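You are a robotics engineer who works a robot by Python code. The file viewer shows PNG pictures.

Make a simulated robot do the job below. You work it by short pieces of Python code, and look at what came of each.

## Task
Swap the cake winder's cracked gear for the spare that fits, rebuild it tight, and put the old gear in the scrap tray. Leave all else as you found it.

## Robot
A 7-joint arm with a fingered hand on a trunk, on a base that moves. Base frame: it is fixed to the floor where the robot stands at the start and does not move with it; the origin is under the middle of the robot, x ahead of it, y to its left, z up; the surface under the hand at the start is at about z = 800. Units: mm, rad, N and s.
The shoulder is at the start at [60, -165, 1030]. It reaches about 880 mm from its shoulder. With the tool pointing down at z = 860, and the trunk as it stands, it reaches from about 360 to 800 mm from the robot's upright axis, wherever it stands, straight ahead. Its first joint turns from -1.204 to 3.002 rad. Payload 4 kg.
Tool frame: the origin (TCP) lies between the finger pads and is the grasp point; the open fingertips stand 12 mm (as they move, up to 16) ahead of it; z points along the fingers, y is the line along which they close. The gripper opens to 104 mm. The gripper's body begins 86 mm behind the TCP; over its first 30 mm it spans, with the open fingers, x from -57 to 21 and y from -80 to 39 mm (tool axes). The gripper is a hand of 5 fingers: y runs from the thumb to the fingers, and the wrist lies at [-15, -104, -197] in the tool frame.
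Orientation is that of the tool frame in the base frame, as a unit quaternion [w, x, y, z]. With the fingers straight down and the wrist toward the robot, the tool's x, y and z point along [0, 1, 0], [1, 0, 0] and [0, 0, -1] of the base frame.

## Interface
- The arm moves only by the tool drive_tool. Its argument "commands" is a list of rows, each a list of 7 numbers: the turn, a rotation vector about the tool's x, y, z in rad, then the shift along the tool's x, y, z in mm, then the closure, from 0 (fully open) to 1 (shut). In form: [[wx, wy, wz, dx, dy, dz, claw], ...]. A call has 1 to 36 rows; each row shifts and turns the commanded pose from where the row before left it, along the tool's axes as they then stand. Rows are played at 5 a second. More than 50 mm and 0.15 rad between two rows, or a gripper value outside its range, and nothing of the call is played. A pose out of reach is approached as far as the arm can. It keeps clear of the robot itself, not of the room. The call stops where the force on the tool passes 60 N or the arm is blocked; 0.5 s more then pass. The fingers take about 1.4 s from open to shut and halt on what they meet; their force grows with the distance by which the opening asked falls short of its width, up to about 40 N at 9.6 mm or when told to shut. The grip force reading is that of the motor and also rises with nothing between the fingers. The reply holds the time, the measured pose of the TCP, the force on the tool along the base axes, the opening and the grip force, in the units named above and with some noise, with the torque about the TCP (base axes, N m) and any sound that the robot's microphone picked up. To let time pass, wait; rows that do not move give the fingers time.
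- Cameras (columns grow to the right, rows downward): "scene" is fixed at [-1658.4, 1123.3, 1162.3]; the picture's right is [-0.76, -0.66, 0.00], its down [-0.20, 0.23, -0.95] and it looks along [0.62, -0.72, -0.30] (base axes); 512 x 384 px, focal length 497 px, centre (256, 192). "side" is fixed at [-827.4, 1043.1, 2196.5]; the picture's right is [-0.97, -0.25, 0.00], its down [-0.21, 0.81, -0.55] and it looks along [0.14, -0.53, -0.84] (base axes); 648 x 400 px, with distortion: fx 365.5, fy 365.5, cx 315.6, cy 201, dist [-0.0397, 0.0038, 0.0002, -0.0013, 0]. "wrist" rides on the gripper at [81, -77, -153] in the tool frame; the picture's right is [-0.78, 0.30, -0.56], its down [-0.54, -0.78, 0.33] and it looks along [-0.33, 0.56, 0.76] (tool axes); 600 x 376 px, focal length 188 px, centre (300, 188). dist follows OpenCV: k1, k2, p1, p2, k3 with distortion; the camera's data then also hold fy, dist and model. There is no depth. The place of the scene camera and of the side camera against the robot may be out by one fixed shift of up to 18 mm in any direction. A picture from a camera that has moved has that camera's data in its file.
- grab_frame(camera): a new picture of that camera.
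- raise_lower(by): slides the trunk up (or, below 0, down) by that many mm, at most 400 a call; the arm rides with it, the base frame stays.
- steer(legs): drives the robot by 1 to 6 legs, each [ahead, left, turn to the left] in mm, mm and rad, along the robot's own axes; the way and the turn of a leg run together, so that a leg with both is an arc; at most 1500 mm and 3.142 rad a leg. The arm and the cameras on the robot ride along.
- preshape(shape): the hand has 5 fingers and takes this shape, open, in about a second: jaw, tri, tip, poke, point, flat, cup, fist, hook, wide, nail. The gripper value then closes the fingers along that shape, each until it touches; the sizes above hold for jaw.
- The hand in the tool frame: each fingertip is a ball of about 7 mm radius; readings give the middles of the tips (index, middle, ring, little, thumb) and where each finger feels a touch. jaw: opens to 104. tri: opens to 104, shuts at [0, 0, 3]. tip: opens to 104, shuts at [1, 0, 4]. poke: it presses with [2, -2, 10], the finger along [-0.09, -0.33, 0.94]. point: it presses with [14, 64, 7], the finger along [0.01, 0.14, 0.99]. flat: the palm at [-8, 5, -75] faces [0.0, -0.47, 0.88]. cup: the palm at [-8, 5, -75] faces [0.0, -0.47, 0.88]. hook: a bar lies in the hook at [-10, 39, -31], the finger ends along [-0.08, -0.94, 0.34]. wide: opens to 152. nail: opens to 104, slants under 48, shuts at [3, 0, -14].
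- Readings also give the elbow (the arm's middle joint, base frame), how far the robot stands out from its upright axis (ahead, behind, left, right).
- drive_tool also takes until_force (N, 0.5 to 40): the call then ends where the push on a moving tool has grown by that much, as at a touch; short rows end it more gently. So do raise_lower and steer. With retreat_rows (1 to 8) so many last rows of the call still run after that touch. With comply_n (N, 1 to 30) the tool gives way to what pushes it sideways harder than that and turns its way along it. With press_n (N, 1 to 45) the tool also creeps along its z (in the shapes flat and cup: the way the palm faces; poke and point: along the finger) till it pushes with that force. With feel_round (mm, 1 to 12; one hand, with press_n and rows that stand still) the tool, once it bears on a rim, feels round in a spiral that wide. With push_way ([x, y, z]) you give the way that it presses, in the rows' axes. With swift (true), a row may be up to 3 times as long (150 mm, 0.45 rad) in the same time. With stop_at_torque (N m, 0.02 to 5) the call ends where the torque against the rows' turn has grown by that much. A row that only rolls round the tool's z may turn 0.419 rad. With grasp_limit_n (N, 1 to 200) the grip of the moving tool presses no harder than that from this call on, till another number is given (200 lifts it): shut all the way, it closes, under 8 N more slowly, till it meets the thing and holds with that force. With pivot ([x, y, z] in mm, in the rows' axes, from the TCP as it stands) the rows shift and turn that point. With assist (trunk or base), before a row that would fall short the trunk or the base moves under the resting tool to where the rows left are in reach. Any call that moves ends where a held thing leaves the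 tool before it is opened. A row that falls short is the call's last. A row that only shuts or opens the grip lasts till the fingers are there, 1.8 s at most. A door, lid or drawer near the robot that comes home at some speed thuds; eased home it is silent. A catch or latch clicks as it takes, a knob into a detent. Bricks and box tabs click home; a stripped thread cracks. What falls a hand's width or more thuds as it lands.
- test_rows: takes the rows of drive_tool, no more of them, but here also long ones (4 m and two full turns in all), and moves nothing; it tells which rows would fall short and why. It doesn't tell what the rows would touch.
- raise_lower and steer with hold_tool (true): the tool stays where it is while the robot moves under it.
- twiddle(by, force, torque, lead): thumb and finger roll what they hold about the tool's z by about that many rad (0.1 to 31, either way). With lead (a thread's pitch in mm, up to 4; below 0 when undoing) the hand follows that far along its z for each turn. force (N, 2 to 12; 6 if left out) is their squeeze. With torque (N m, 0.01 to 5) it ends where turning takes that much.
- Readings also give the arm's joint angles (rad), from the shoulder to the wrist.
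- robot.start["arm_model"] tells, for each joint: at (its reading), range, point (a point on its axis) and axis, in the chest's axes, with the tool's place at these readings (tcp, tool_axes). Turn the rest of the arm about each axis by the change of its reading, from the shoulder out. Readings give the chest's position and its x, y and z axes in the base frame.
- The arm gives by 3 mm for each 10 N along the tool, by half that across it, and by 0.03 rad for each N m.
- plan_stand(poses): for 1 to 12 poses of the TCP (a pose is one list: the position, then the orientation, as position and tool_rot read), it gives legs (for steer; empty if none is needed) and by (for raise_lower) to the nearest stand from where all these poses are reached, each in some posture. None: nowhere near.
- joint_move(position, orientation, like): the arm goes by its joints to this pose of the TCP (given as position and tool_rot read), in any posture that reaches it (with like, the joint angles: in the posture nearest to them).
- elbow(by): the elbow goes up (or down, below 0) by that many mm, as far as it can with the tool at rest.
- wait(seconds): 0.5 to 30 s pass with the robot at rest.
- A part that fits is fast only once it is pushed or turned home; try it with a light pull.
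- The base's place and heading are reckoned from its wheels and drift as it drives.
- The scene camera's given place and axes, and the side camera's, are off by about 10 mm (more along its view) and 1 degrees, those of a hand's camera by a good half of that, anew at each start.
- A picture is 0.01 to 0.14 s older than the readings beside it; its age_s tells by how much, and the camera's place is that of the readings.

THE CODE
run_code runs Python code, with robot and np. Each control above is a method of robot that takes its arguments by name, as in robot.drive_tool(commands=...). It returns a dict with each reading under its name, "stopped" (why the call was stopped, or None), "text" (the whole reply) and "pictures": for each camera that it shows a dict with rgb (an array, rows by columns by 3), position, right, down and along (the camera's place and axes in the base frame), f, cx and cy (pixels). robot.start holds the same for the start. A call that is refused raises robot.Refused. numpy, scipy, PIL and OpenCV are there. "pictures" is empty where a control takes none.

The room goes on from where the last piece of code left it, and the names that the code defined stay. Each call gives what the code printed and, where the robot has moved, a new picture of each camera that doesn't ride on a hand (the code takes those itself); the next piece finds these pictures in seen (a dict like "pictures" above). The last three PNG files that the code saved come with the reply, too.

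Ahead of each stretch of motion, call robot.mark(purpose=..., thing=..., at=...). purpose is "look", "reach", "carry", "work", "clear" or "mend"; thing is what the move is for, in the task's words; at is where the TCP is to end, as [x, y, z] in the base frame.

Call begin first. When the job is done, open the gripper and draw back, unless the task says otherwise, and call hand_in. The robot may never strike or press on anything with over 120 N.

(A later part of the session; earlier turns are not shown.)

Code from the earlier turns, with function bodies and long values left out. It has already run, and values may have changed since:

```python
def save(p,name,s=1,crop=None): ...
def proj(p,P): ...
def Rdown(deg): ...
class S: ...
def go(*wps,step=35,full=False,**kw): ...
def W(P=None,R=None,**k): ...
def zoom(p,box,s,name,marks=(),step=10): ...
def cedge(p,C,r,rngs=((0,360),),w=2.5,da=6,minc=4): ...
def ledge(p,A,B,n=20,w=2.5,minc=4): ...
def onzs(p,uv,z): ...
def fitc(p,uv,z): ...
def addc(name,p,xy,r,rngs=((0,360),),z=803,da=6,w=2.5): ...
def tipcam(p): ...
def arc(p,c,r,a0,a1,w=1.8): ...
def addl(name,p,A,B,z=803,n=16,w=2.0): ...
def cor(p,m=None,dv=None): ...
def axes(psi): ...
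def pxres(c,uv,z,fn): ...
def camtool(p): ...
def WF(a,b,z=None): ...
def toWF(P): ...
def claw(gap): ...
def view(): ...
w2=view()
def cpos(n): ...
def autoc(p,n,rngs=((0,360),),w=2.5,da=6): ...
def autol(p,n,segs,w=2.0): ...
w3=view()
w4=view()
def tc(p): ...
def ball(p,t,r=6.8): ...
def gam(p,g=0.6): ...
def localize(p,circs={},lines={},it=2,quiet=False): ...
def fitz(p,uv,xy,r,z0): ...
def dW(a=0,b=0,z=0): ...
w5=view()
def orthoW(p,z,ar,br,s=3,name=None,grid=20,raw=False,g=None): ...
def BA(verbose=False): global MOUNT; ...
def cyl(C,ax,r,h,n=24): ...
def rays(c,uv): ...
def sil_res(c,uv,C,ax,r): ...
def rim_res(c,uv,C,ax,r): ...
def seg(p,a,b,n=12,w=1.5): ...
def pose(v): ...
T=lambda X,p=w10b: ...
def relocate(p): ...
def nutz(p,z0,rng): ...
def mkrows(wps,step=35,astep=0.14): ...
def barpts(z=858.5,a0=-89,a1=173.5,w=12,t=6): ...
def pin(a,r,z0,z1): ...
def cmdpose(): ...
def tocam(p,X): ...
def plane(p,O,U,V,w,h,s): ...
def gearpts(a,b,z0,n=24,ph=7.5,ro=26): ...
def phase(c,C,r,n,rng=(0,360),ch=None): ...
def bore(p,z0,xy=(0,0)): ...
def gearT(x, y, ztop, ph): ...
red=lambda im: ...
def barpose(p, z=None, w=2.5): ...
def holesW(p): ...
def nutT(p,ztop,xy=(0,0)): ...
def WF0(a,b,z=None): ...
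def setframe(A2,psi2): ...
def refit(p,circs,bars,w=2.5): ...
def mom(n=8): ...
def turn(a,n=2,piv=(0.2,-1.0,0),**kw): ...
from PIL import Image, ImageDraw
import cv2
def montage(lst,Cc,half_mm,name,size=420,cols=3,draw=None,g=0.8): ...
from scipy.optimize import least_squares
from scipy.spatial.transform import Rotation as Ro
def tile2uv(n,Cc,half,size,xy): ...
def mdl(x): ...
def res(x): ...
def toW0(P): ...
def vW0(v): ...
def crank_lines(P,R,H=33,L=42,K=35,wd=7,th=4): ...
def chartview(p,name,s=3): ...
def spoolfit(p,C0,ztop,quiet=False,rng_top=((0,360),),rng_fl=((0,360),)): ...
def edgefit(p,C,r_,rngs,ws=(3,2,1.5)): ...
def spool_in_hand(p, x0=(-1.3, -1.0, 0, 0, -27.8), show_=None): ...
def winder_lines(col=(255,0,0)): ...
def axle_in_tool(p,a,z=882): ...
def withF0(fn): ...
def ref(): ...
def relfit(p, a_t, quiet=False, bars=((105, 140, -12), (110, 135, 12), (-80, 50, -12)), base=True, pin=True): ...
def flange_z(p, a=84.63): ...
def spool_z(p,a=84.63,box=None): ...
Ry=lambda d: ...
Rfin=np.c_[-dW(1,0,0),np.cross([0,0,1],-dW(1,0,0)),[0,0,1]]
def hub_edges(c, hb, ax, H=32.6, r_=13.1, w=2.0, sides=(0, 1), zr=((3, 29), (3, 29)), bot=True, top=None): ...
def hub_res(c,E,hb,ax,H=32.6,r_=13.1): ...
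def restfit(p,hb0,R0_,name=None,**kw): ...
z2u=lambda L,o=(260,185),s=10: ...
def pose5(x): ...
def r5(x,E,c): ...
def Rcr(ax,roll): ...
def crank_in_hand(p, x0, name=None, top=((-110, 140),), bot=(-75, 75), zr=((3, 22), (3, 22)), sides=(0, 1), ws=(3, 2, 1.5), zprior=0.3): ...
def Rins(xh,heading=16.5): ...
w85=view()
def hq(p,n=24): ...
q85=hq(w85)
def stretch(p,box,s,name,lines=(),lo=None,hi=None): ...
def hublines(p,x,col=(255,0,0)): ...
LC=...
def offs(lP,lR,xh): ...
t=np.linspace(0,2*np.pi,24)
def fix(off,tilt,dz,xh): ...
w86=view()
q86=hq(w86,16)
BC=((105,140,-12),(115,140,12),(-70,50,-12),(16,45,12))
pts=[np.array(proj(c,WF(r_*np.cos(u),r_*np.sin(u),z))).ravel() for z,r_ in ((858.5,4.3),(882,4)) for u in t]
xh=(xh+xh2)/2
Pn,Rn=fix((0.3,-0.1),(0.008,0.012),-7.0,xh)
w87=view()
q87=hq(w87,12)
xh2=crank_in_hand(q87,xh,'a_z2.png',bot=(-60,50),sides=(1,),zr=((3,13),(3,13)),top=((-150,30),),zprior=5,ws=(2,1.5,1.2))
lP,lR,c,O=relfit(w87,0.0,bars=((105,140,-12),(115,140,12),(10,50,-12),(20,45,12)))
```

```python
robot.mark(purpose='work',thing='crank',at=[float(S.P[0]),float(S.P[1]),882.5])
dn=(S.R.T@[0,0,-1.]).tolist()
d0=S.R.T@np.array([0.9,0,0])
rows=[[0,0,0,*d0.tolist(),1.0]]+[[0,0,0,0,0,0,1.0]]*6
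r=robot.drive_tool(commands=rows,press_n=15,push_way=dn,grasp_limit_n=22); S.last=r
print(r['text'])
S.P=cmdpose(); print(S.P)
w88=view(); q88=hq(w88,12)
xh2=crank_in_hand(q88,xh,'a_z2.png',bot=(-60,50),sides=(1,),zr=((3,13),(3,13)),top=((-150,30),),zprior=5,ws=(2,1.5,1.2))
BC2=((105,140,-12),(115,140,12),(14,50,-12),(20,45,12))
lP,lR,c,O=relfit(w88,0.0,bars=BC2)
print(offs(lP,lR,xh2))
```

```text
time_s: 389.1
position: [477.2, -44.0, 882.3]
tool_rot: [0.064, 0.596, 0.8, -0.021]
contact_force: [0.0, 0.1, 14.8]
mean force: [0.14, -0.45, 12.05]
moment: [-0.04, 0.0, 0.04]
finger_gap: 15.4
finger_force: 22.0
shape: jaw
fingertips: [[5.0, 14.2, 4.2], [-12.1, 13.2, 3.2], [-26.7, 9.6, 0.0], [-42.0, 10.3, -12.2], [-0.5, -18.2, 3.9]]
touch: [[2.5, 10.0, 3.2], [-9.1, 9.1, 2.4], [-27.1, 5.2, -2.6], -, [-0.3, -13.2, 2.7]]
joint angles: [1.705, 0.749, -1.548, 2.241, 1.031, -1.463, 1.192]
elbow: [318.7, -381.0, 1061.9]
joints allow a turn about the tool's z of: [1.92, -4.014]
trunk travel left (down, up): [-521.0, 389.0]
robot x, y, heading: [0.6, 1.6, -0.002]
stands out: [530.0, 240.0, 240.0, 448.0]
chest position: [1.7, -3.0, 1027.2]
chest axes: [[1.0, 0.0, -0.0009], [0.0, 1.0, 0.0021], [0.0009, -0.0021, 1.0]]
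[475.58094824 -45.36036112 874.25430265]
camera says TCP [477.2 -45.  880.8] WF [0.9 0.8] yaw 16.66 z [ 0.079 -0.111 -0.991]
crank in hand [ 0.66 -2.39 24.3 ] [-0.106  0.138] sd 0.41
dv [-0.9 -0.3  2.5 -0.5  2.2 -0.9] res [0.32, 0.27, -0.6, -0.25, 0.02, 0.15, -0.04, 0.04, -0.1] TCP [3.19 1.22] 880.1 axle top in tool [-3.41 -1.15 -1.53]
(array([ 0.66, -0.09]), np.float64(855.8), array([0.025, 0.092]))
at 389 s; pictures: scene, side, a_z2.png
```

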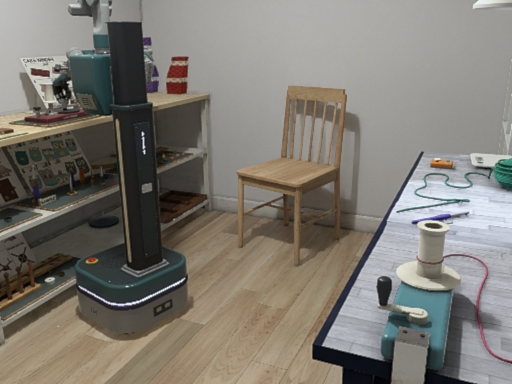

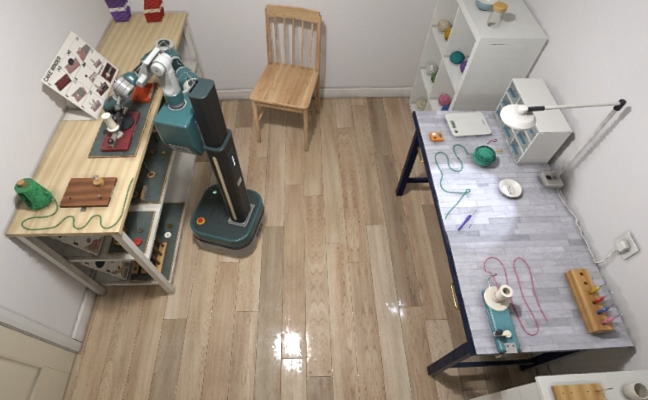

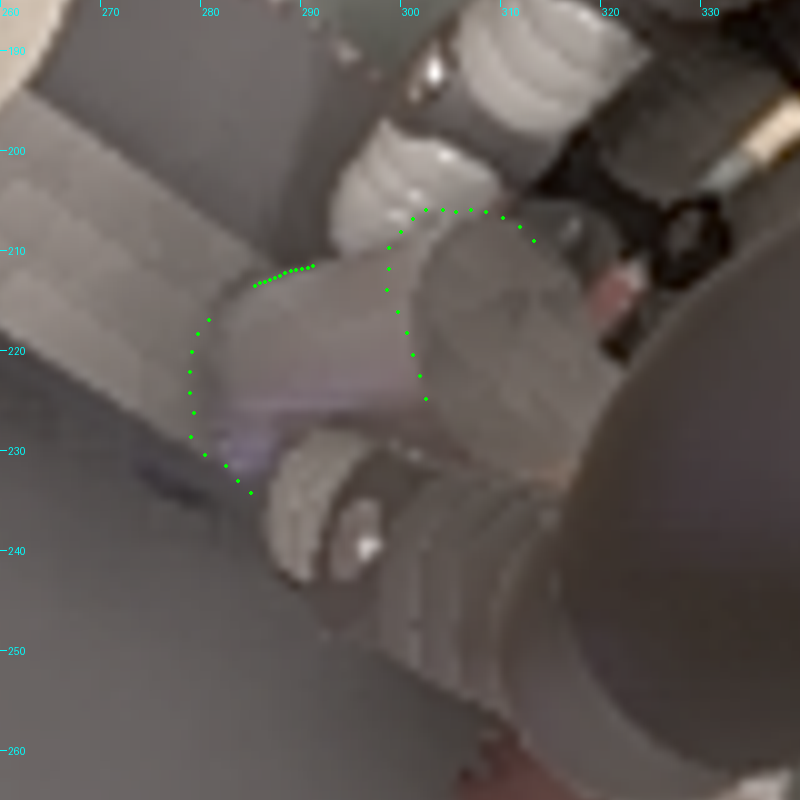

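```python
go(W(np.r_[S.P[:2]+[0.8,0.5],881.3],S.R,n=3))
z0=S.last['position'][2]
go(W(np.r_[S.P[:2],885.0],S.R,n=5), W(np.r_[S.P[:2],885.0],S.R,n=2), until_force=3)
w89=view(); q89=hq(w89,12)
def hubtop(p,q=None,name=None,bars=BC2,rng=((-20,150),)):
    lP,lR,c,O=relfit(p,0.0,bars=bars,quiet=True)
    c=dict(c)
    if q is not None: c['rgb']=q['rgb']
    z=891.3; up=np.array([0,0,1.])
    for wd in (3,2,1.3):
        uv=np.array(cedge(c,WF(0,0,z),13.1,rngs=rng,w=wd,minc=2))
        z=least_squares(lambda x:rim_res(c,uv,WF(0,0,x[0]),up,13.1),[z],loss='soft_l1',f_scale=.25).x[0]
    if name: zoom(q or p,(260,185,340,265),8,name,marks=list(uv))
    return round(z,2),round(lP[2],2)
print('now',hubtop(w87,q87),hubtop(w88,q88),hubtop(w89,q89,'a_z.png'))
def g06(p):
    q=dict(p); q['rgb']=np.clip(255*(p['rgb']/255.)**0.6,0,255).astype(np.uint8); return q
print('orig',withF0(lambda:[hubtop(p,g06(p),'a_z0.png') for p in (w2,w3,w4,w5)]))
```

```text
t 390.0 pos [476.4, -44.8, 881.3] yaw 16.6 z [ 0.072 -0.114 -0.991] F [0.5, -0.9, 3.6] M [0.04, 0.04, 0.02] gap 14.9 ff 22.0 stopped None
    fingertips: [[5.0, 14.2, 4.2], [-12.1, 13.2, 3.2], [-26.7, 9.6, 0.0], [-42.0, 10.3, -12.2], [-0.5, -18.2, 3.9]] | touch: [[2.6, 10.5, 4.0], [-8.7, 8.2, 2.9], [-27.1, 5.7, -1.9], -, [0.9, -13.3, 3.3]] | joint angles: [1.709, 0.745, -1.543, 2.238, 1.044, -1.466, 1.187] | elbow: [319.0, -380.5, 1064.6] | joints allow a turn about the tool's z of: [1.92, -4.014]
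t 391.6 pos [476.9, -44.7, 884.5] yaw 16.7 z [ 0.069 -0.114 -0.991] F [-0.9, -0.1, -1.6] M [0.02, 0.03, 0.04] gap 14.8 ff 21.2 stopped None
    mean force: [-0.53, 0.05, -1.21] | fingertips: [[5.0, 14.2, 4.2], [-12.1, 13.2, 3.2], [-26.9, 9.3, -0.9], [-42.0, 10.3, -12.2], [-0.5, -18.2, 3.9]] | touch: [[2.7, 11.0, 4.1], [-8.8, 9.4, 2.7], [-27.2, 3.7, -2.5], -, [-0.2, -13.4, 3.8]] | joint angles: [1.712, 0.745, -1.539, 2.234, 1.051, -1.471, 1.185] | elbow: [319.3, -381.6, 1065.6] | joints allow a turn about the tool's z of: [2.269, -3.84]
camera says TCP [477.  -44.5 884.7] WF [1.4 0.7] yaw 16.52 z [ 0.069 -0.114 -0.991]
now (np.float64(891.09), np.float64(883.26)) (np.float64(890.94), np.float64(880.09)) (np.float64(892.89), np.float64(883.12))
orig [(np.float64(891.83), np.float64(878.97)), (np.float64(892.16), np.float64(878.49)), (np.float64(896.97), np.float64(892.18)), (np.float64(892.66), np.float64(877.37))]
at 392 s; pictures: scene, side, a_z.png, a_z0.png
```

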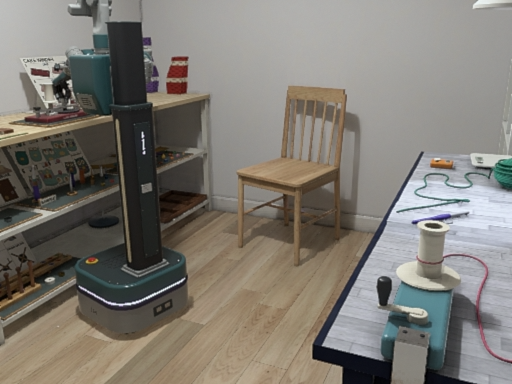

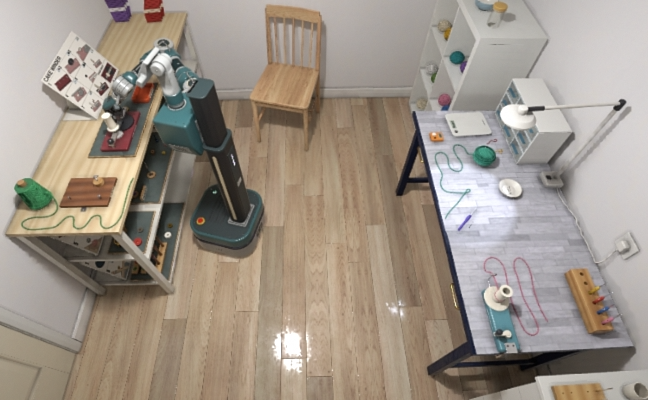

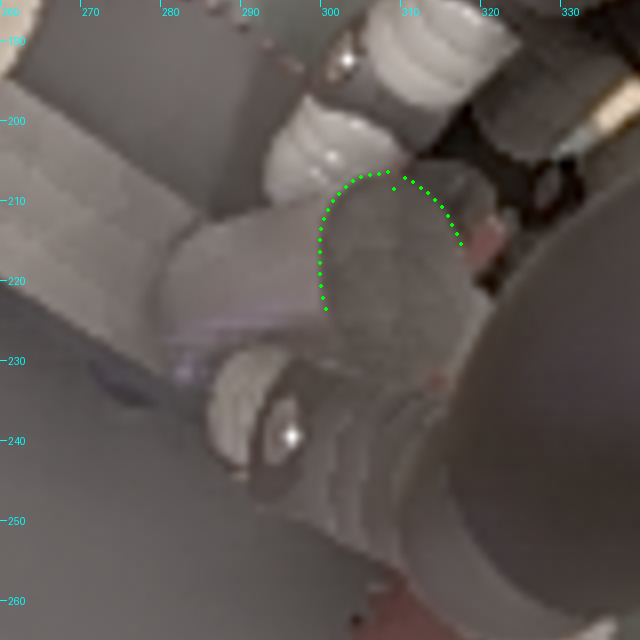

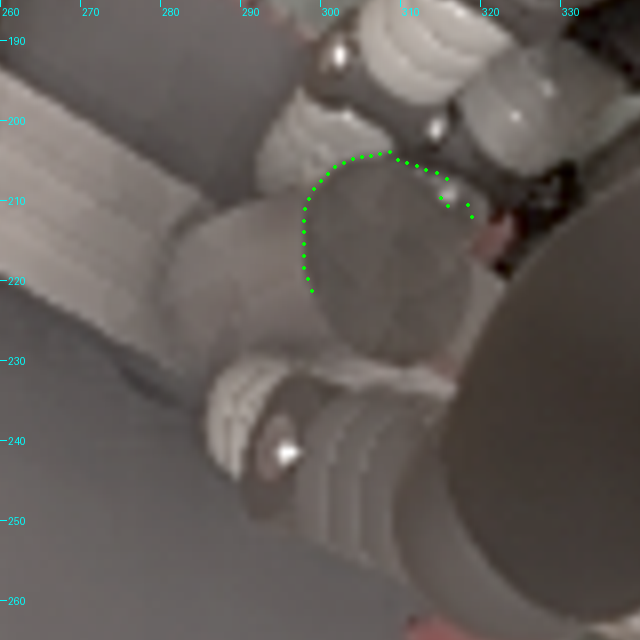

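```python
go(W(np.r_[S.P[:2],887.5],S.R,n=4), W(np.r_[S.P[:2],887.5],S.R,n=3), until_force=2.5)
w90=view(); q90=hq(w90,12)
print(hubtop(w90,q90,'a_z.png'))
```

```text
t 393.5 pos [476.0, -45.4, 886.3] yaw 16.7 z [ 0.069 -0.114 -0.991] F [-0.1, 0.6, -0.6] M [-0.04, -0.03, 0.01] gap 12.6 ff 22.4 stopped None
    mean force: [-0.05, 0.52, -0.69] | fingertips: [[7.0, 14.1, 4.1], [-12.2, 13.2, 3.9], [-27.0, 9.6, 0.4], [-42.0, 10.3, -12.2], [0.4, -16.9, 3.3]] | touch: [[5.6, 11.2, 4.1], [-9.4, 8.6, 4.1], [-27.1, 5.0, -1.5], -, [0.4, -13.6, 3.2]] | joint angles: [1.717, 0.747, -1.534, 2.236, 1.059, -1.475, 1.182] | elbow: [317.4, -382.7, 1067.9] | joints allow a turn about the tool's z of: [2.269, -3.84]
camera says TCP [477.7 -44.2 887.3] WF [1.4 1.5] yaw 16.51 z [ 0.07  -0.114 -0.991]
(np.float64(894.93), np.float64(885.88))
at 394 s; pictures: scene, side, a_z.png
```

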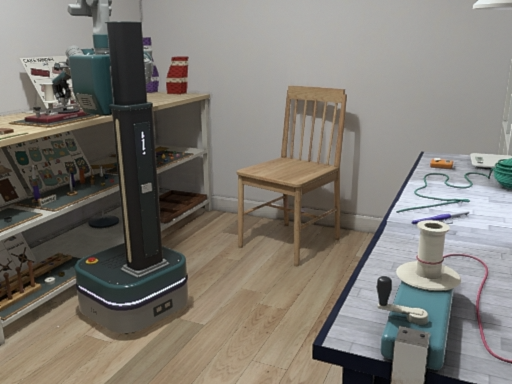

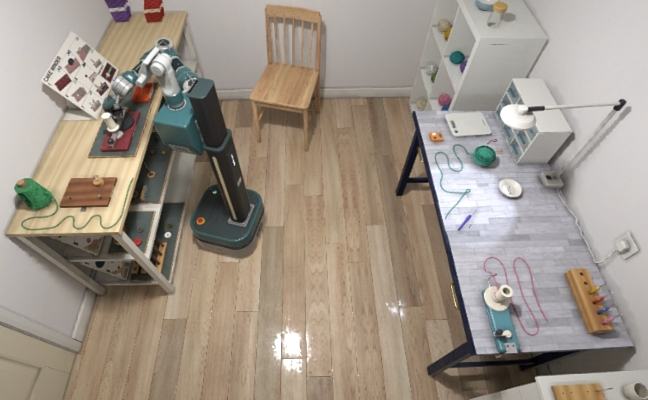

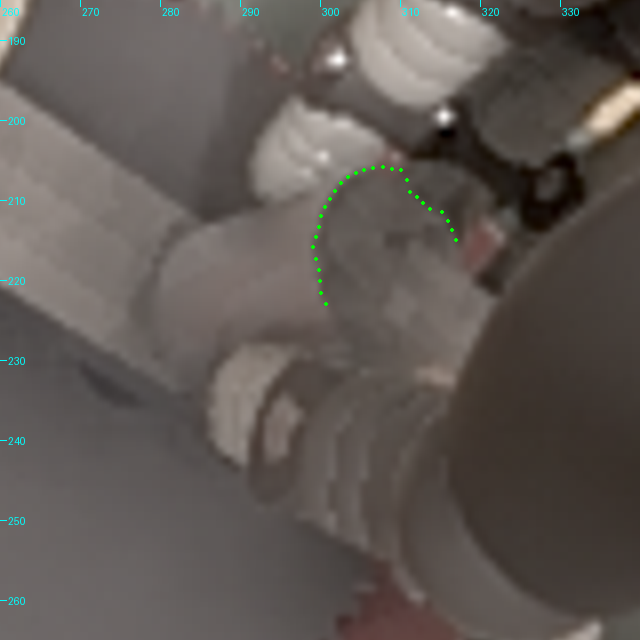

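```python
robot.mark(purpose='mend',thing='crank',at=[float(S.P[0]),float(S.P[1]),881.0])
Pxy=S.P[:2].copy()
go(W(np.r_[Pxy,908.0],S.R,n=3))
w91=view(); q91=hq(w91,12)
xh3=crank_in_hand(q91,np.r_[1.8,-1.3,23.2,-0.135,0.02],'a_z2.png',bot=(-60,50),sides=(1,),zr=((3,13),(3,13)),top=((-150,30),),zprior=5,ws=(2.5,1.5,1.2))
lP,lR,c,O=relfit(w91,0.0,bars=BC)
print(offs(lP,lR,xh3))
```

```text
t 394.5 pos [475.8, -45.5, 907.5] yaw 16.7 z [ 0.069 -0.114 -0.991] F [0.2, -0.3, -0.6] M [0.03, -0.02, 0.04] gap 12.7 ff 21.8 stopped None
    fingertips: [[6.1, 14.3, 4.0], [-12.2, 13.2, 3.9], [-27.0, 9.6, 0.4], [-42.0, 10.3, -12.2], [0.4, -16.9, 3.3]] | touch: [[3.0, 10.9, 4.3], [-9.7, 9.1, 4.3], [-27.1, 5.1, -2.0], -, [-0.2, -12.9, 2.3]] | joint angles: [1.751, 0.744, -1.499, 2.222, 1.115, -1.497, 1.159] | elbow: [317.7, -378.1, 1075.6] | joints allow a turn about the tool's z of: [2.443, -3.84]
camera says TCP [477.9 -44.9 907.3] WF [0.7 1.5] yaw 16.62 z [ 0.07  -0.116 -0.991]
crank in hand [ 0.89 -2.43 23.2 ] [-0.125  0.081] sd 0.37
dv [-0.4 -0.2  1.  -1.4  1.8 -0.7] res [0.12, 0.21, -0.75, -0.25, 0.05, 0.22, -0.08, 0.15, -0.15] TCP [2.78 0.8 ] 906.6 axle top in tool [ 0.49 -1.64 24.72]
(array([ 0.6 , -0.84]), np.float64(883.4), array([0.008, 0.046]))
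at 394 s; pictures: scene, side, a_z2.png
```

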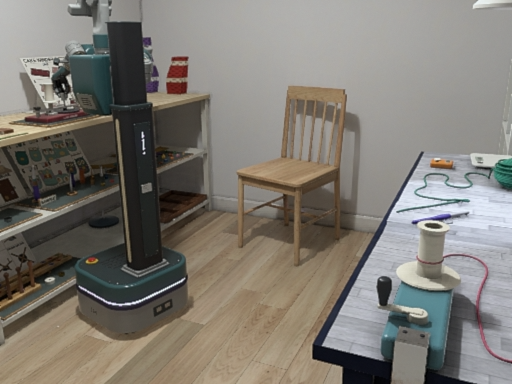

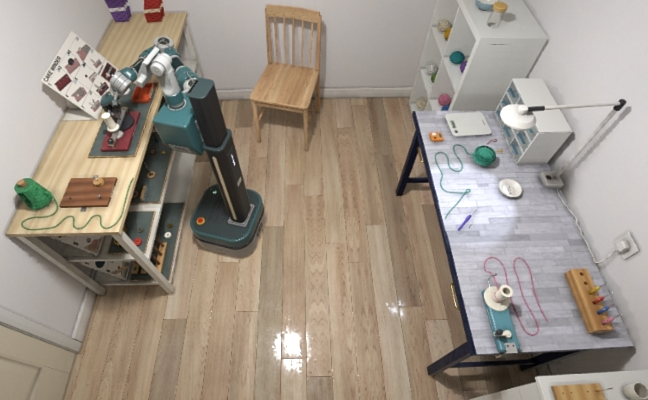

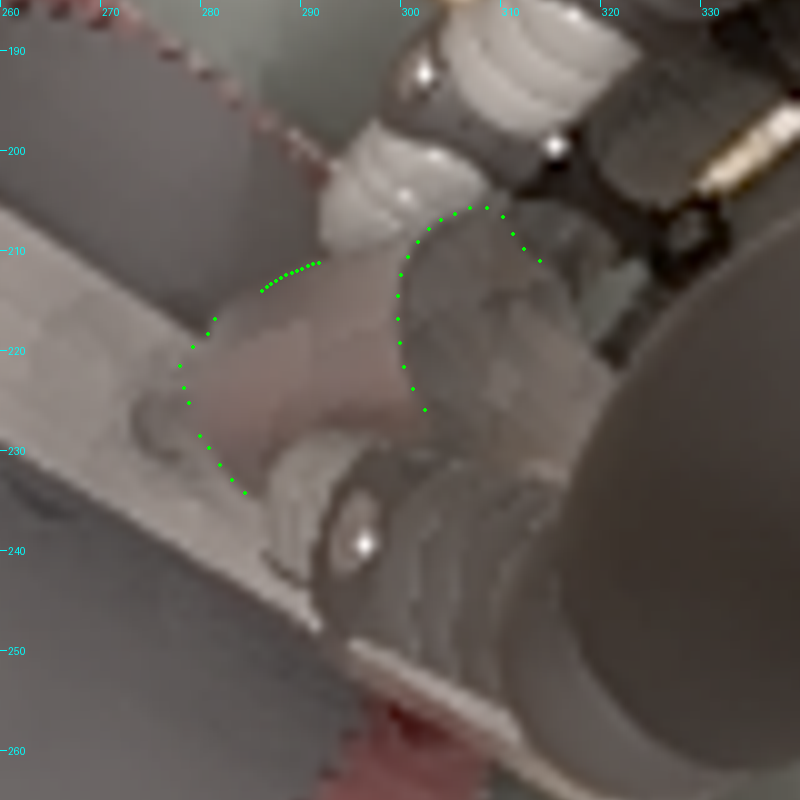

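```python
P1=S.P+dW(0,0.3,-5)
go(W(P1,S.R,n=2), W(np.r_[P1[:2],881.0],S.R,n=4), until_force=4, grasp_limit_n=27)
if S.last['position'][2]<886:
    w92=view(); q92=hq(w92,10); print('touch',hubtop(w92,q92))
    robot.mark(purpose='work',thing='crank',at=[float(S.P[0]),float(S.P[1]),880.0])
    dn=(S.R.T@[0,0,-1.]).tolist()
    r=robot.drive_tool(commands=[[0,0,0,0,0,0,1.0]]*7,press_n=25,push_way=dn); S.last=r
    print(r['text'][:520])
    S.P=cmdpose(); print(S.P)
    w93=view(); q93=hq(w93,10); print('pressed',hubtop(w93,q93,'a_z.png'))
```

```text
t 396.6 pos [475.0, -46.4, 882.8] yaw 16.7 z [ 0.069 -0.114 -0.991] F [-2.1, 0.7, 0.2] M [0.08, 0.05, 0.01] gap 12.0 ff 26.3 stopped stopped in row 6: the force on the tool changed by as much as was asked; the commanded pose now lies on the row's line, as far along as the tool got
    fingertips: [[7.7, 14.2, 3.9], [-11.9, 11.2, 4.6], [-27.8, 8.8, -0.4], [-42.0, 10.3, -12.2], [1.4, -17.0, 3.1]] | touch: [[6.2, 10.4, 3.7], [-8.3, 8.9, 2.7], [-26.9, 4.2, -2.4], -, [-0.8, -12.8, 3.2]] | joint angles: [1.698, 0.749, -1.529, 2.236, 1.045, -1.475, 1.178] | elbow: [318.0, -383.1, 1059.6] | joints allow a turn about the tool's z of: [1.92, -3.84] | stopped in row 6: the force on the tool changed by as much as was asked; the commanded pose now lies on the row's line, as far along as the tool got
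camera says TCP [478.7 -44.9 882.7] WF [0.5 2.2] yaw 16.56 z [ 0.07  -0.113 -0.991]
touch (np.float64(892.08), np.float64(882.04))
time_s: 398.5
position: [477.1, -43.8, 871.0]
tool_rot: [0.064, 0.598, 0.799, -0.019]
contact_force: [-5.0, -1.3, 17.6]
mean force: [-3.73, -0.84, 14.0]
moment: [0.03, 0.03, -0.06]
finger_gap: 14.0
finger_force: 26.9
shape: jaw
fingertips: [[8.0, 13.4, 4.1], [-11.5, 14.0, 3.4], [-27.6, 5.1, -2.0], [-42.0, 10.3, -12.2], [2.3, -15.9, 2.7]]
touch: [[6.1, 9.8, 3.2], [-8.9, 11.3, 3.2], -, -, [0.7, -11.5, 1.5]]
joint angles: [1.667, 0.749, -1.543, 2.243, 0.993, -1.464, 1.196]
elbow: [319.5, -384.8, 1054.1]
joints allow a
[476.93771517 -45.16291716 861.59848909]
camera says TCP [476.6 -45.7 870.7] WF [ 0.3 -0. ] yaw 16.55 z [ 0.081 -0.11  -0.991]
pressed (np.float64(891.71), np.float64(869.67))
at 398 s; pictures: scene, side, a_z.png
```

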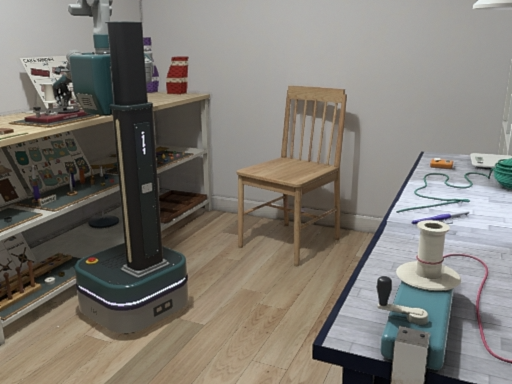

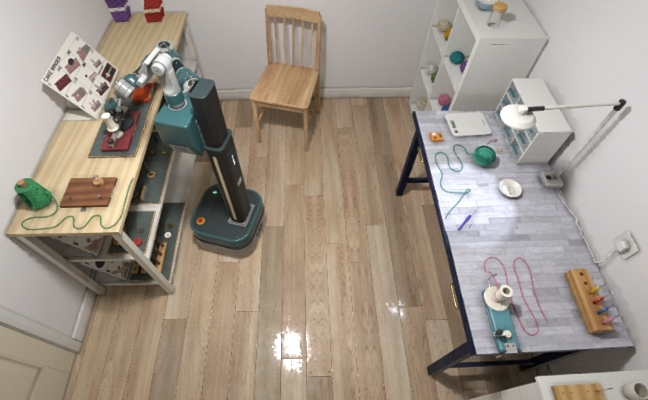

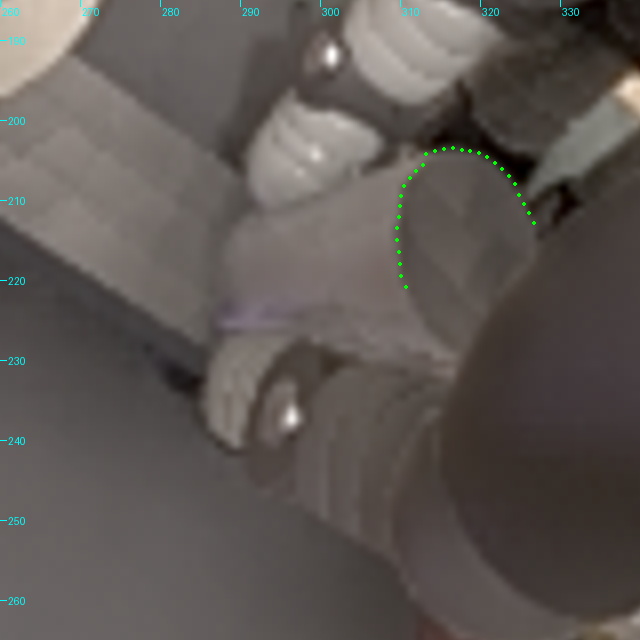

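```python
go(W(np.r_[S.P[:2]+[-0.7,0],870.0],S.R,n=3))
w94=view(); q94=hq(w94,10)
def about_axle(deg):
    Q=Ro.from_rotvec([0,0,np.radians(deg)]).as_matrix(); A=S.P+S.R@np.array([0.5,-1.3,10.]); return A+Q@(S.P-A),Q@S.R
Pn,Rn=about_axle(-9.0)
go(W(Pn,Rn,n=3),stop_at_torque=0.15)
w95=view(); q95=hq(w95,10)
def orthoL(p,q,z,ar,br,s,bars):
    lP,lR,c,O=relfit(p,0.0,bars=bars,quiet=True)
    A=np.arange(ar[0],ar[1],-1/s); B=np.arange(br[0],br[1],-1/s); aa,bb=np.meshgrid(A,B)
    P=WF(0,0,z)+aa[...,None]*dW(1,0,0)+bb[...,None]*dW(0,1,0)
    d=P-c['position']; zc=d@c['along']
    u=c['cx']+c['f']*(d@c['right'])/zc; v=c['cy']+c['f']*(d@c['down'])/zc
    return cv2.remap(q['rgb'],u.astype(np.float32),v.astype(np.float32),cv2.INTER_CUBIC)
Image.fromarray(np.vstack([orthoL(p,q,836,(125,-70),(10,-75),6,BC2) for p,q in ((w94,q94),(w95,q95))])).save('a_o.png')
```

```text
t 399.3 pos [475.9, -44.0, 871.7] yaw 16.6 z [ 0.073 -0.112 -0.991] F [-3.7, 0.2, 3.9] M [0.06, -0.02, 0.02] gap 12.6 ff 27.1 stopped None
    fingertips: [[8.0, 13.4, 4.1], [-11.9, 12.8, 3.6], [-27.6, 5.1, -2.0], [-42.0, 10.3, -12.2], [2.5, -15.1, 2.8]] | touch: [[5.9, 10.7, 3.7], [-9.6, 9.8, 3.4], -, -, [1.2, -12.0, 3.3]] | joint angles: [1.669, 0.749, -1.536, 2.241, 1.005, -1.468, 1.189] | elbow: [320.0, -383.1, 1051.7] | joints allow a turn about the tool's z of: [1.92, -4.014]
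camera says TCP [477.7 -43.8 873.2] WF [1.8 1.6] yaw 16.63 z [ 0.073 -0.112 -0.991]
t 400.3 pos [476.0, -44.3, 871.8] yaw 7.6 z [ 0.057 -0.122 -0.991] F [-1.7, 0.1, 2.1] M [-0.02, -0.02, 0.01] gap 12.6 ff 27.2 stopped None
    fingertips: [[7.4, 14.3, 4.1], [-11.0, 14.1, 4.1], [-27.6, 5.1, -2.0], [-42.0, 10.3, -12.2], [2.5, -15.1, 2.8]] | touch: [[6.5, 9.6, 3.8], [-7.7, 10.8, 4.1], -, -, [3.4, -11.9, 2.8]] | joint angles: [1.67, 0.691, -1.539, 2.231, 0.991, -1.593, 1.349] | elbow: [331.2, -366.4, 1053.7] | joints allow a turn about the tool's z of: [2.094, -4.014]
camera says TCP [477.6 -44.3 871.8] WF [1.3 1.4] yaw 7.61 z [ 0.056 -0.124 -0.991]
at 400 s; pictures: scene, side, a_o.png
```

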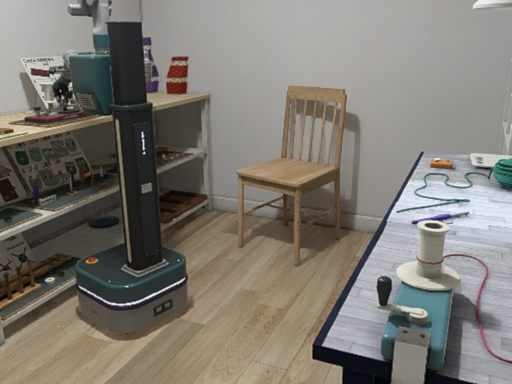

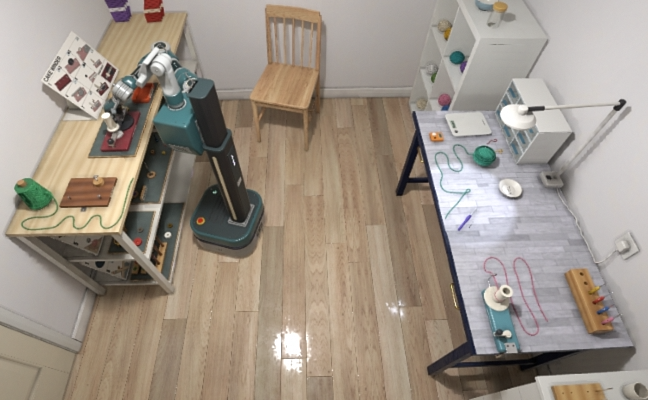

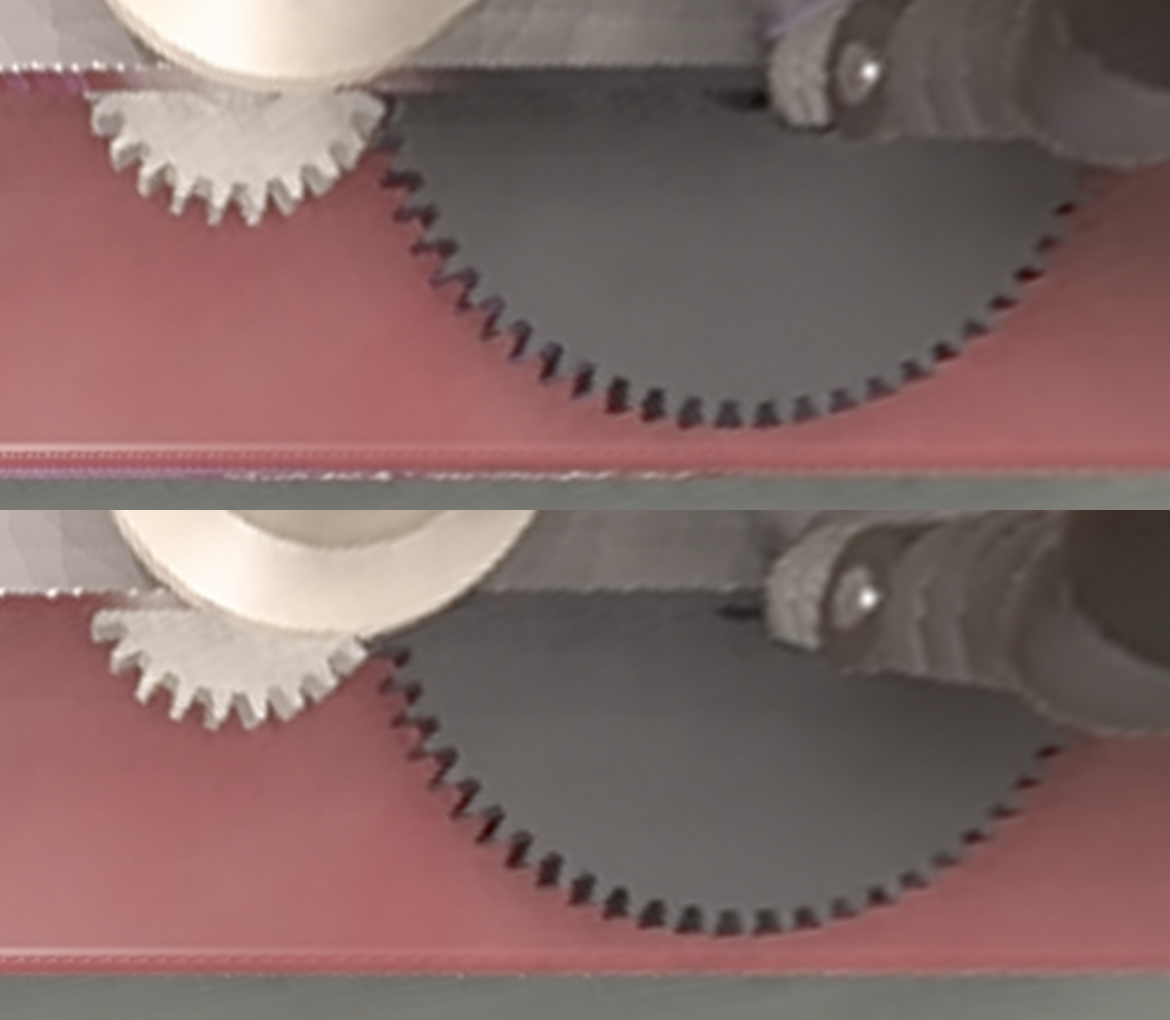

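```python
Pn,Rn=about_axle(9.0)
go(W(Pn,Rn,n=2))
robot.mark(purpose='clear',thing='crank',at=WF(2,-1,912).tolist())
go(W(S.P,S.R,c=0.56,n=1))
Rp=Rdown(43)
Ptop=WF(0,0,908)-Rp@np.array([-2,1.0,0])+[-0.8,-0.3,0]
robot.mark(purpose='work',thing='crank',at=[float(Ptop[0]),float(Ptop[1]),902.5])
go(W(np.r_[S.P[:2],885],Rdown(20)@Ry(-5),c=0.56), W(Ptop,Rp,c=0.56,n=3))
w96=view(); q96=hq(w96,10)
print(hubtop(w96,q96,'a_z.png',rng=((-20,250),)))
montage([w96],WF(0,0,890),70,'a_m.png',cols=1,size=800,draw=crank_lines(WF(0,0,859),Rfin,32.6,37.6,32))
```

```text
t 401.1 pos [475.8, -44.5, 871.6] yaw 16.5 z [ 0.076 -0.115 -0.99 ] F [-0.9, -0.5, 4.2] M [0.04, 0.0, -0.01] gap 12.6 ff 26.9 stopped None
    fingertips: [[7.4, 14.3, 4.1], [-11.2, 13.2, 4.2], [-27.6, 5.1, -2.0], [-42.0, 10.3, -12.2], [3.9, -16.0, 2.0]] | touch: [[6.6, 9.8, 4.4], [-8.6, 10.4, 4.2], -, -, [2.7, -12.3, 2.8]] | joint angles: [1.658, 0.747, -1.527, 2.244, 1.0, -1.48, 1.189] | elbow: [322.6, -381.2, 1050.5] | joints allow a turn about the tool's z of: [1.92, -4.014]
t 403.4 pos [475.9, -44.4, 871.9] yaw 16.5 z [ 0.076 -0.115 -0.99 ] F [-0.2, -0.8, -0.3] M [-0.03, 0.0, 0.02] gap 45.8 ff 0.1 stopped None
    mean force: [-0.21, 0.22, 0.25] | fingertips: [[6.3, 30.3, 4.2], [-11.0, 30.1, 4.6], [-27.3, 30.0, -0.2], [-42.8, 31.7, -12.1], [0.3, -30.8, 3.8]] | joint angles: [1.658, 0.749, -1.524, 2.246, 1.002, -1.48, 1.189] | elbow: [319.9, -381.5, 1052.0] | joints allow a turn about the tool's z of: [1.92, -4.014]
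t 404.6 pos [475.4, -45.5, 907.5] yaw 42.9 z [ 0.003  0.001 -1.   ] F [0.5, -0.1, -0.2] M [0.02, -0.02, 0.0] gap 45.8 ff 0.0 stopped None
    fingertips: [[5.8, 29.8, 4.1], [-11.0, 30.1, 4.6], [-27.3, 30.0, -0.2], [-42.8, 31.7, -12.1], [0.3, -30.8, 3.8]] | joint angles: [1.641, 0.888, -1.382, 2.124, 1.414, -1.189, 0.536] | elbow: [289.4, -416.4, 1046.6] | joints allow a turn about the tool's z of: [2.967, -3.316]
camera says TCP [475.  -45.2 907.8] WF [ 1.3 -1.4] yaw 42.97 z [ 0.003 -0.001 -1.   ]
(np.float64(892.75), np.float64(908.02))
at 405 s; pictures: scene, side, a_z.png, a_m.png
```

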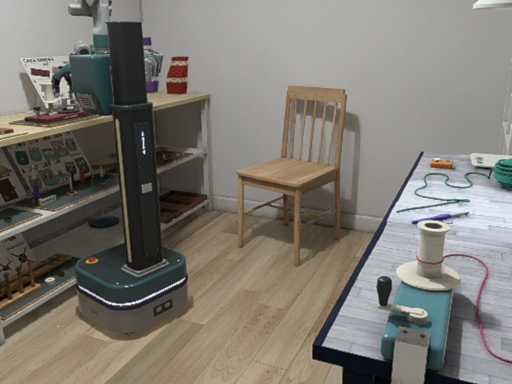

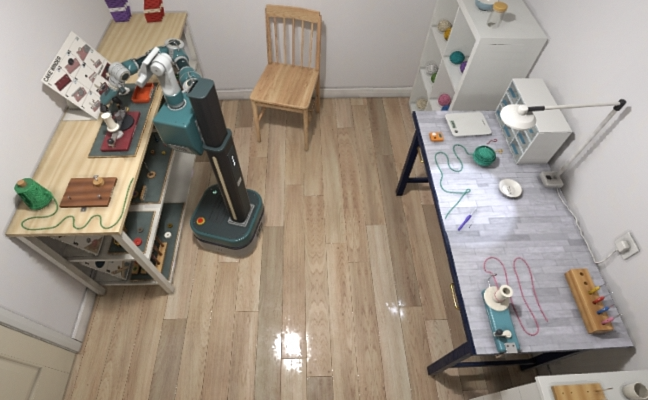

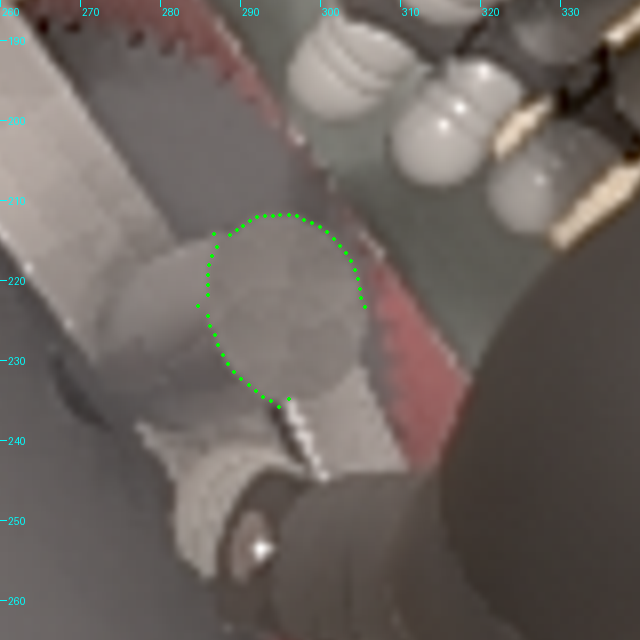

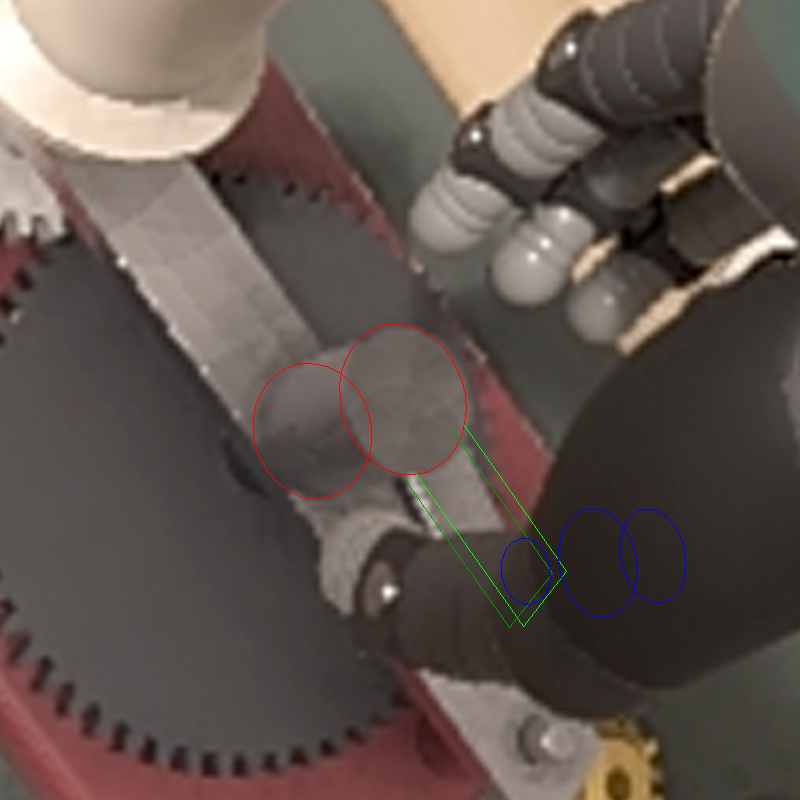

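```python
r=robot.drive_tool(commands=[[0,0,0,0,0,0,1.0]],grasp_limit_n=20); S.claw=1.0; S.last=r
print(r['position'],r['fingertips'],r['contact_force'],r['finger_force'])
r=robot.drive_tool(commands=[[0,0,0,0,0,2.5,1.0]]*2+[[0,0,0,0,0,0,1.0]]*8,press_n=35); S.last=r
print(r['text'][:560])
S.P=cmdpose(); print(S.P)
w97=view()
montage([w96,w97],WF(0,0,890),70,'a_m.png',cols=2,size=650,draw=crank_lines(WF(0,0,859),Rfin,32.6,37.6,32)[:2])
```

```text
[475.4, -45.2, 907.4] [[5.7, 3.7, 4.1], [-10.7, 6.1, 2.9], [-25.9, 4.7, 0.0], [-41.6, 5.9, -11.7], [-0.2, -4.9, 2.4]] [0.1, -0.5, 0.2] 19.8
time_s: 409.4
position: [476.1, -42.6, 902.7]
tool_rot: [0.008, 0.4, 0.917, 0.008]
contact_force: [-0.2, 0.2, 33.6]
mean force: [0.65, 0.78, 32.55]
moment: [-0.03, 0.02, -0.02]
finger_gap: 0.0
finger_force: 20.4
shape: jaw
fingertips: [[7.7, -5.4, -0.1], [-10.9, 3.3, 1.4], [-25.9, 4.7, 0.0], [-41.6, 5.9, -11.7], [-0.7, 4.5, -0.6]]
touch: [[3.7, -1.9, 0.6], -, -, -, -]
joint angles: [1.613, 0.89, -1.386, 2.128, 1.374, -1.164, 0.543]
elbow: [288.9, -416.4, 1036.8]
joints allow a turn about the tool's z of: [2.967, -3.316]
trunk travel left (down, up): [-52
[474.55954379 -45.52946488 884.2       ]
camera says TCP [476.9 -43.4 901.1] WF [2.5 0.9] yaw 42.78 z [ 0.022  0.01  -1.   ]
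at 409 s; pictures: scene, side, a_m.png
```

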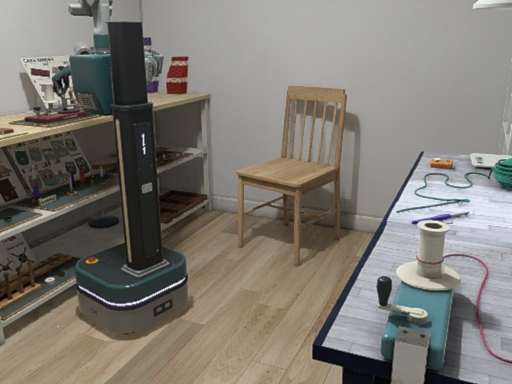

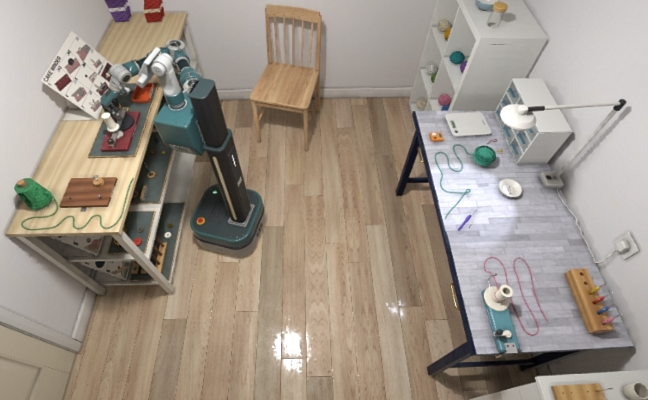

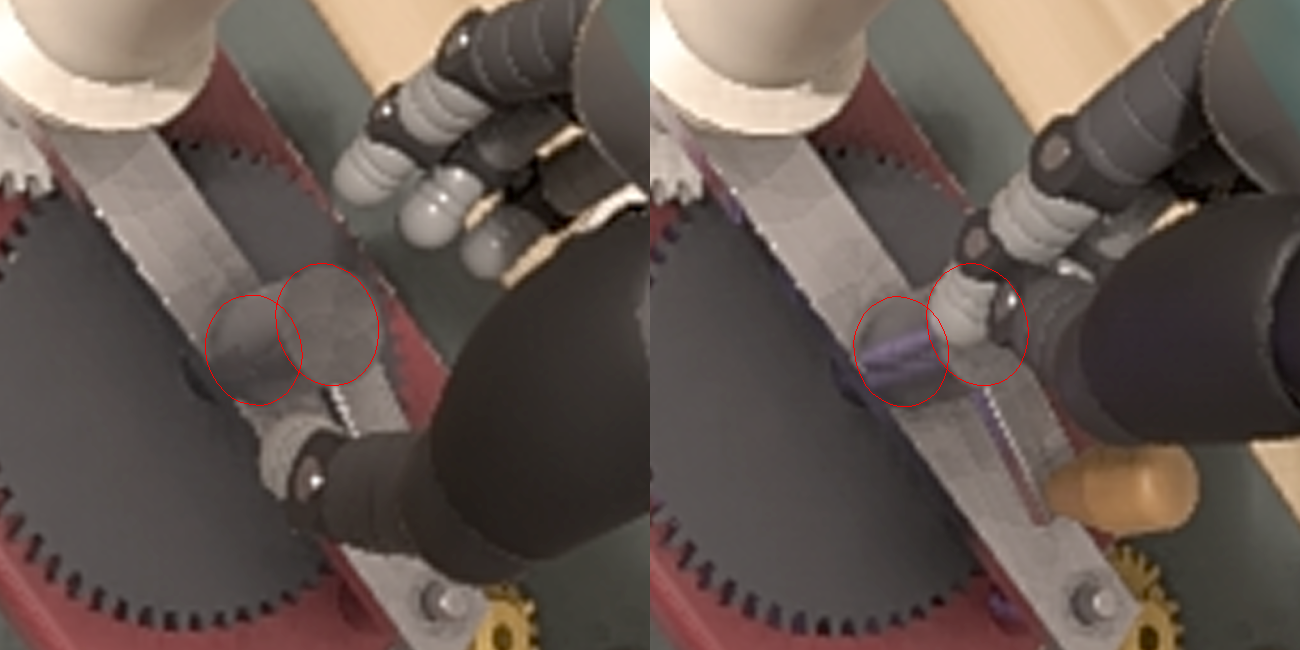

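```python
Rg=Rdown(30)
Pg=WF(0,0,880)-Rg@np.array([-1.5,-1.0,0])+[-0.5,-0.3,0]
robot.mark(purpose='reach',thing='crank',at=Pg.tolist())
go(W(np.r_[S.P[:2],907],S.R,c=1.0,n=2))
go(W(np.r_[Pg[:2],908],Rg,c=0.56,n=4))
print(S.last['finger_gap'])
w98=view()
```

```text
t 410.3 pos [475.0, -45.3, 906.5] yaw 42.9 z [ 0.001 -0.007 -1.   ] F [0.0, 0.9, -0.8] M [0.01, 0.02, -0.03] gap 0.0 ff 19.8 stopped None
    fingertips: [[4.3, -4.4, 1.4], [-13.0, 7.6, 1.9], [-25.9, 4.7, 0.0], [-41.6, 5.9, -11.7], [-3.6, 6.6, -1.7]] | joint angles: [1.63, 0.885, -1.374, 2.124, 1.407, -1.201, 0.539] | elbow: [290.5, -416.7, 1039.9] | joints allow a turn about the tool's z of: [2.967, -3.316]
t 411.6 pos [476.1, -43.5, 907.3] yaw 30.3 z [ 0.002 -0.008 -1.   ] F [0.4, 0.1, -0.1] M [-0.02, 0.0, 0.01] gap 33.4 ff 0.1 stopped None
    fingertips: [[6.1, 25.2, 3.3], [-12.3, 28.4, 4.1], [-27.3, 28.3, 0.4], [-41.5, 28.7, -11.7], [-0.5, -27.9, 2.8]] | joint angles: [1.651, 0.846, -1.391, 2.162, 1.276, -1.299, 0.831] | elbow: [298.6, -408.6, 1048.6] | joints allow a turn about the tool's z of: [2.793, -3.491]
33.4
camera says TCP [477.4 -43.3 907.5] WF [2.4 1.5] yaw 30.27 z [ 0.002 -0.007 -1.   ]
at 412 s; pictures: scene, side
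```

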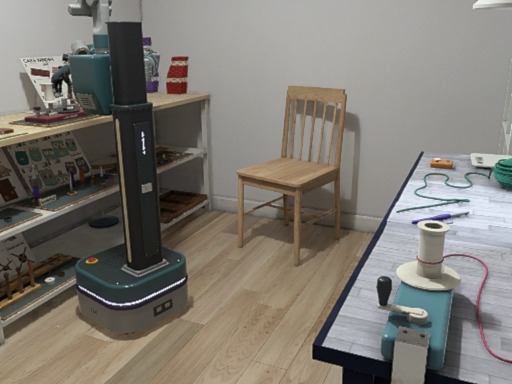

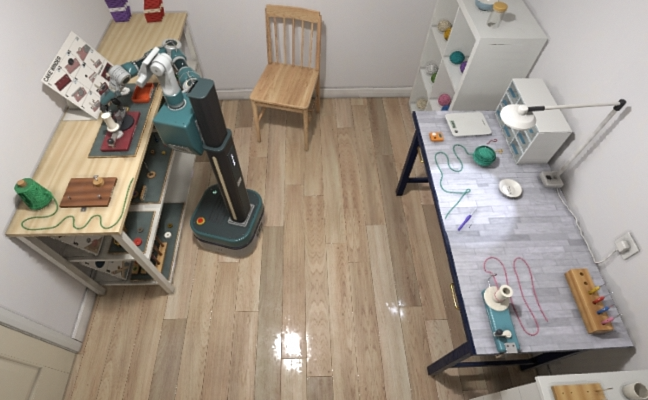

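```python
go(W(Pg,Rg,c=0.58,n=3))
w99=view(); q99=hq(w99,10); print('free',hubtop(w99,q99,'a_z0.png',rng=((-20,200),)))
r=robot.drive_tool(commands=[[0,0,0,0,0,0,1.0]]*2,grasp_limit_n=16); S.claw=1.0; S.last=r
print(r['position'],r['contact_force'],r['finger_force'],r['fingertips'],r['touch'])
w100=view(); q100=hq(w100,10); print('gripped',hubtop(w100,q100))
robot.mark(purpose='work',thing='crank',at=[float(Pg[0]),float(Pg[1]),884.0])
go(W(Pg+[0,0,4],Rg,n=6), W(Pg+[0,0,4],Rg,n=3), until_force=3)
w101=view(); q101=hq(w101,10); print('pulled',hubtop(w101,q101,'a_z.png'))
```

```text
t 412.9 pos [476.3, -44.3, 879.3] yaw 29.7 z [ 0.003 -0.006 -1.   ] F [-0.5, -0.8, -0.4] M [-0.03, 0.02, 0.03] gap 43.4 ff 0.0 stopped None
    fingertips: [[6.1, 28.0, 4.6], [-10.7, 29.0, 4.0], [-27.5, 29.9, 0.0], [-42.7, 31.7, -11.9], [0.0, -29.1, 2.7]] | joint angles: [1.592, 0.859, -1.419, 2.187, 1.197, -1.265, 0.857] | elbow: [298.9, -407.5, 1034.8] | joints allow a turn about the tool's z of: [2.618, -3.665]
camera says TCP [477.2 -45.1 878.2] WF [0.7 0.7] yaw 29.79 z [ 0.003 -0.007 -1.   ]
free (np.float64(892.41), np.float64(877.87))
[476.2, -45.2, 878.9] [-2.3, 0.2, -0.6] 15.8 [[5.6, 15.9, 4.2], [-10.9, 16.0, 4.6], [-26.5, 11.8, 0.3], [-43.3, 13.7, -11.9], [1.0, -15.8, 3.2]] [[2.8, 12.2, 4.4], [-9.1, 11.9, 4.1], None, None, [-1.3, -11.8, 3.1]]
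camera says TCP [476.  -44.7 878.4] WF [ 1.5 -0.3] yaw 29.8 z [ 0.001 -0.007 -1.   ]
gripped (np.float64(893.09), np.float64(878.51))
t 416.9 pos [475.5, -43.5, 882.1] yaw 29.7 z [-0.001 -0.006 -1.   ] F [-4.2, -0.3, -1.6] M [-0.02, 0.02, -0.02] gap 17.3 ff 15.5 stopped None
    mean force: [-3.38, -0.82, -1.98] | fingertips: [[6.5, 14.9, 4.6], [-12.0, 15.6, 4.2], [-27.1, 10.8, -0.5], [-43.1, 12.8, -12.2], [1.0, -15.8, 3.2]] | touch: [[3.3, 12.4, 4.3], [-9.6, 11.8, 4.2], -, -, [-0.1, -11.4, 2.2]] | joint angles: [1.599, 0.855, -1.415, 2.183, 1.208, -1.272, 0.857] | elbow: [298.9, -410.6, 1033.1] | joints allow a turn about the tool's z of: [2.618, -3.665]
camera says TCP [475.4 -43.9 882.1] WF [ 2.4 -0.6] yaw 29.74 z [-0.002 -0.006 -1.   ]
pulled (np.float64(895.91), np.float64(881.47))
at 417 s; pictures: scene, side, a_z0.png, a_z.png
```

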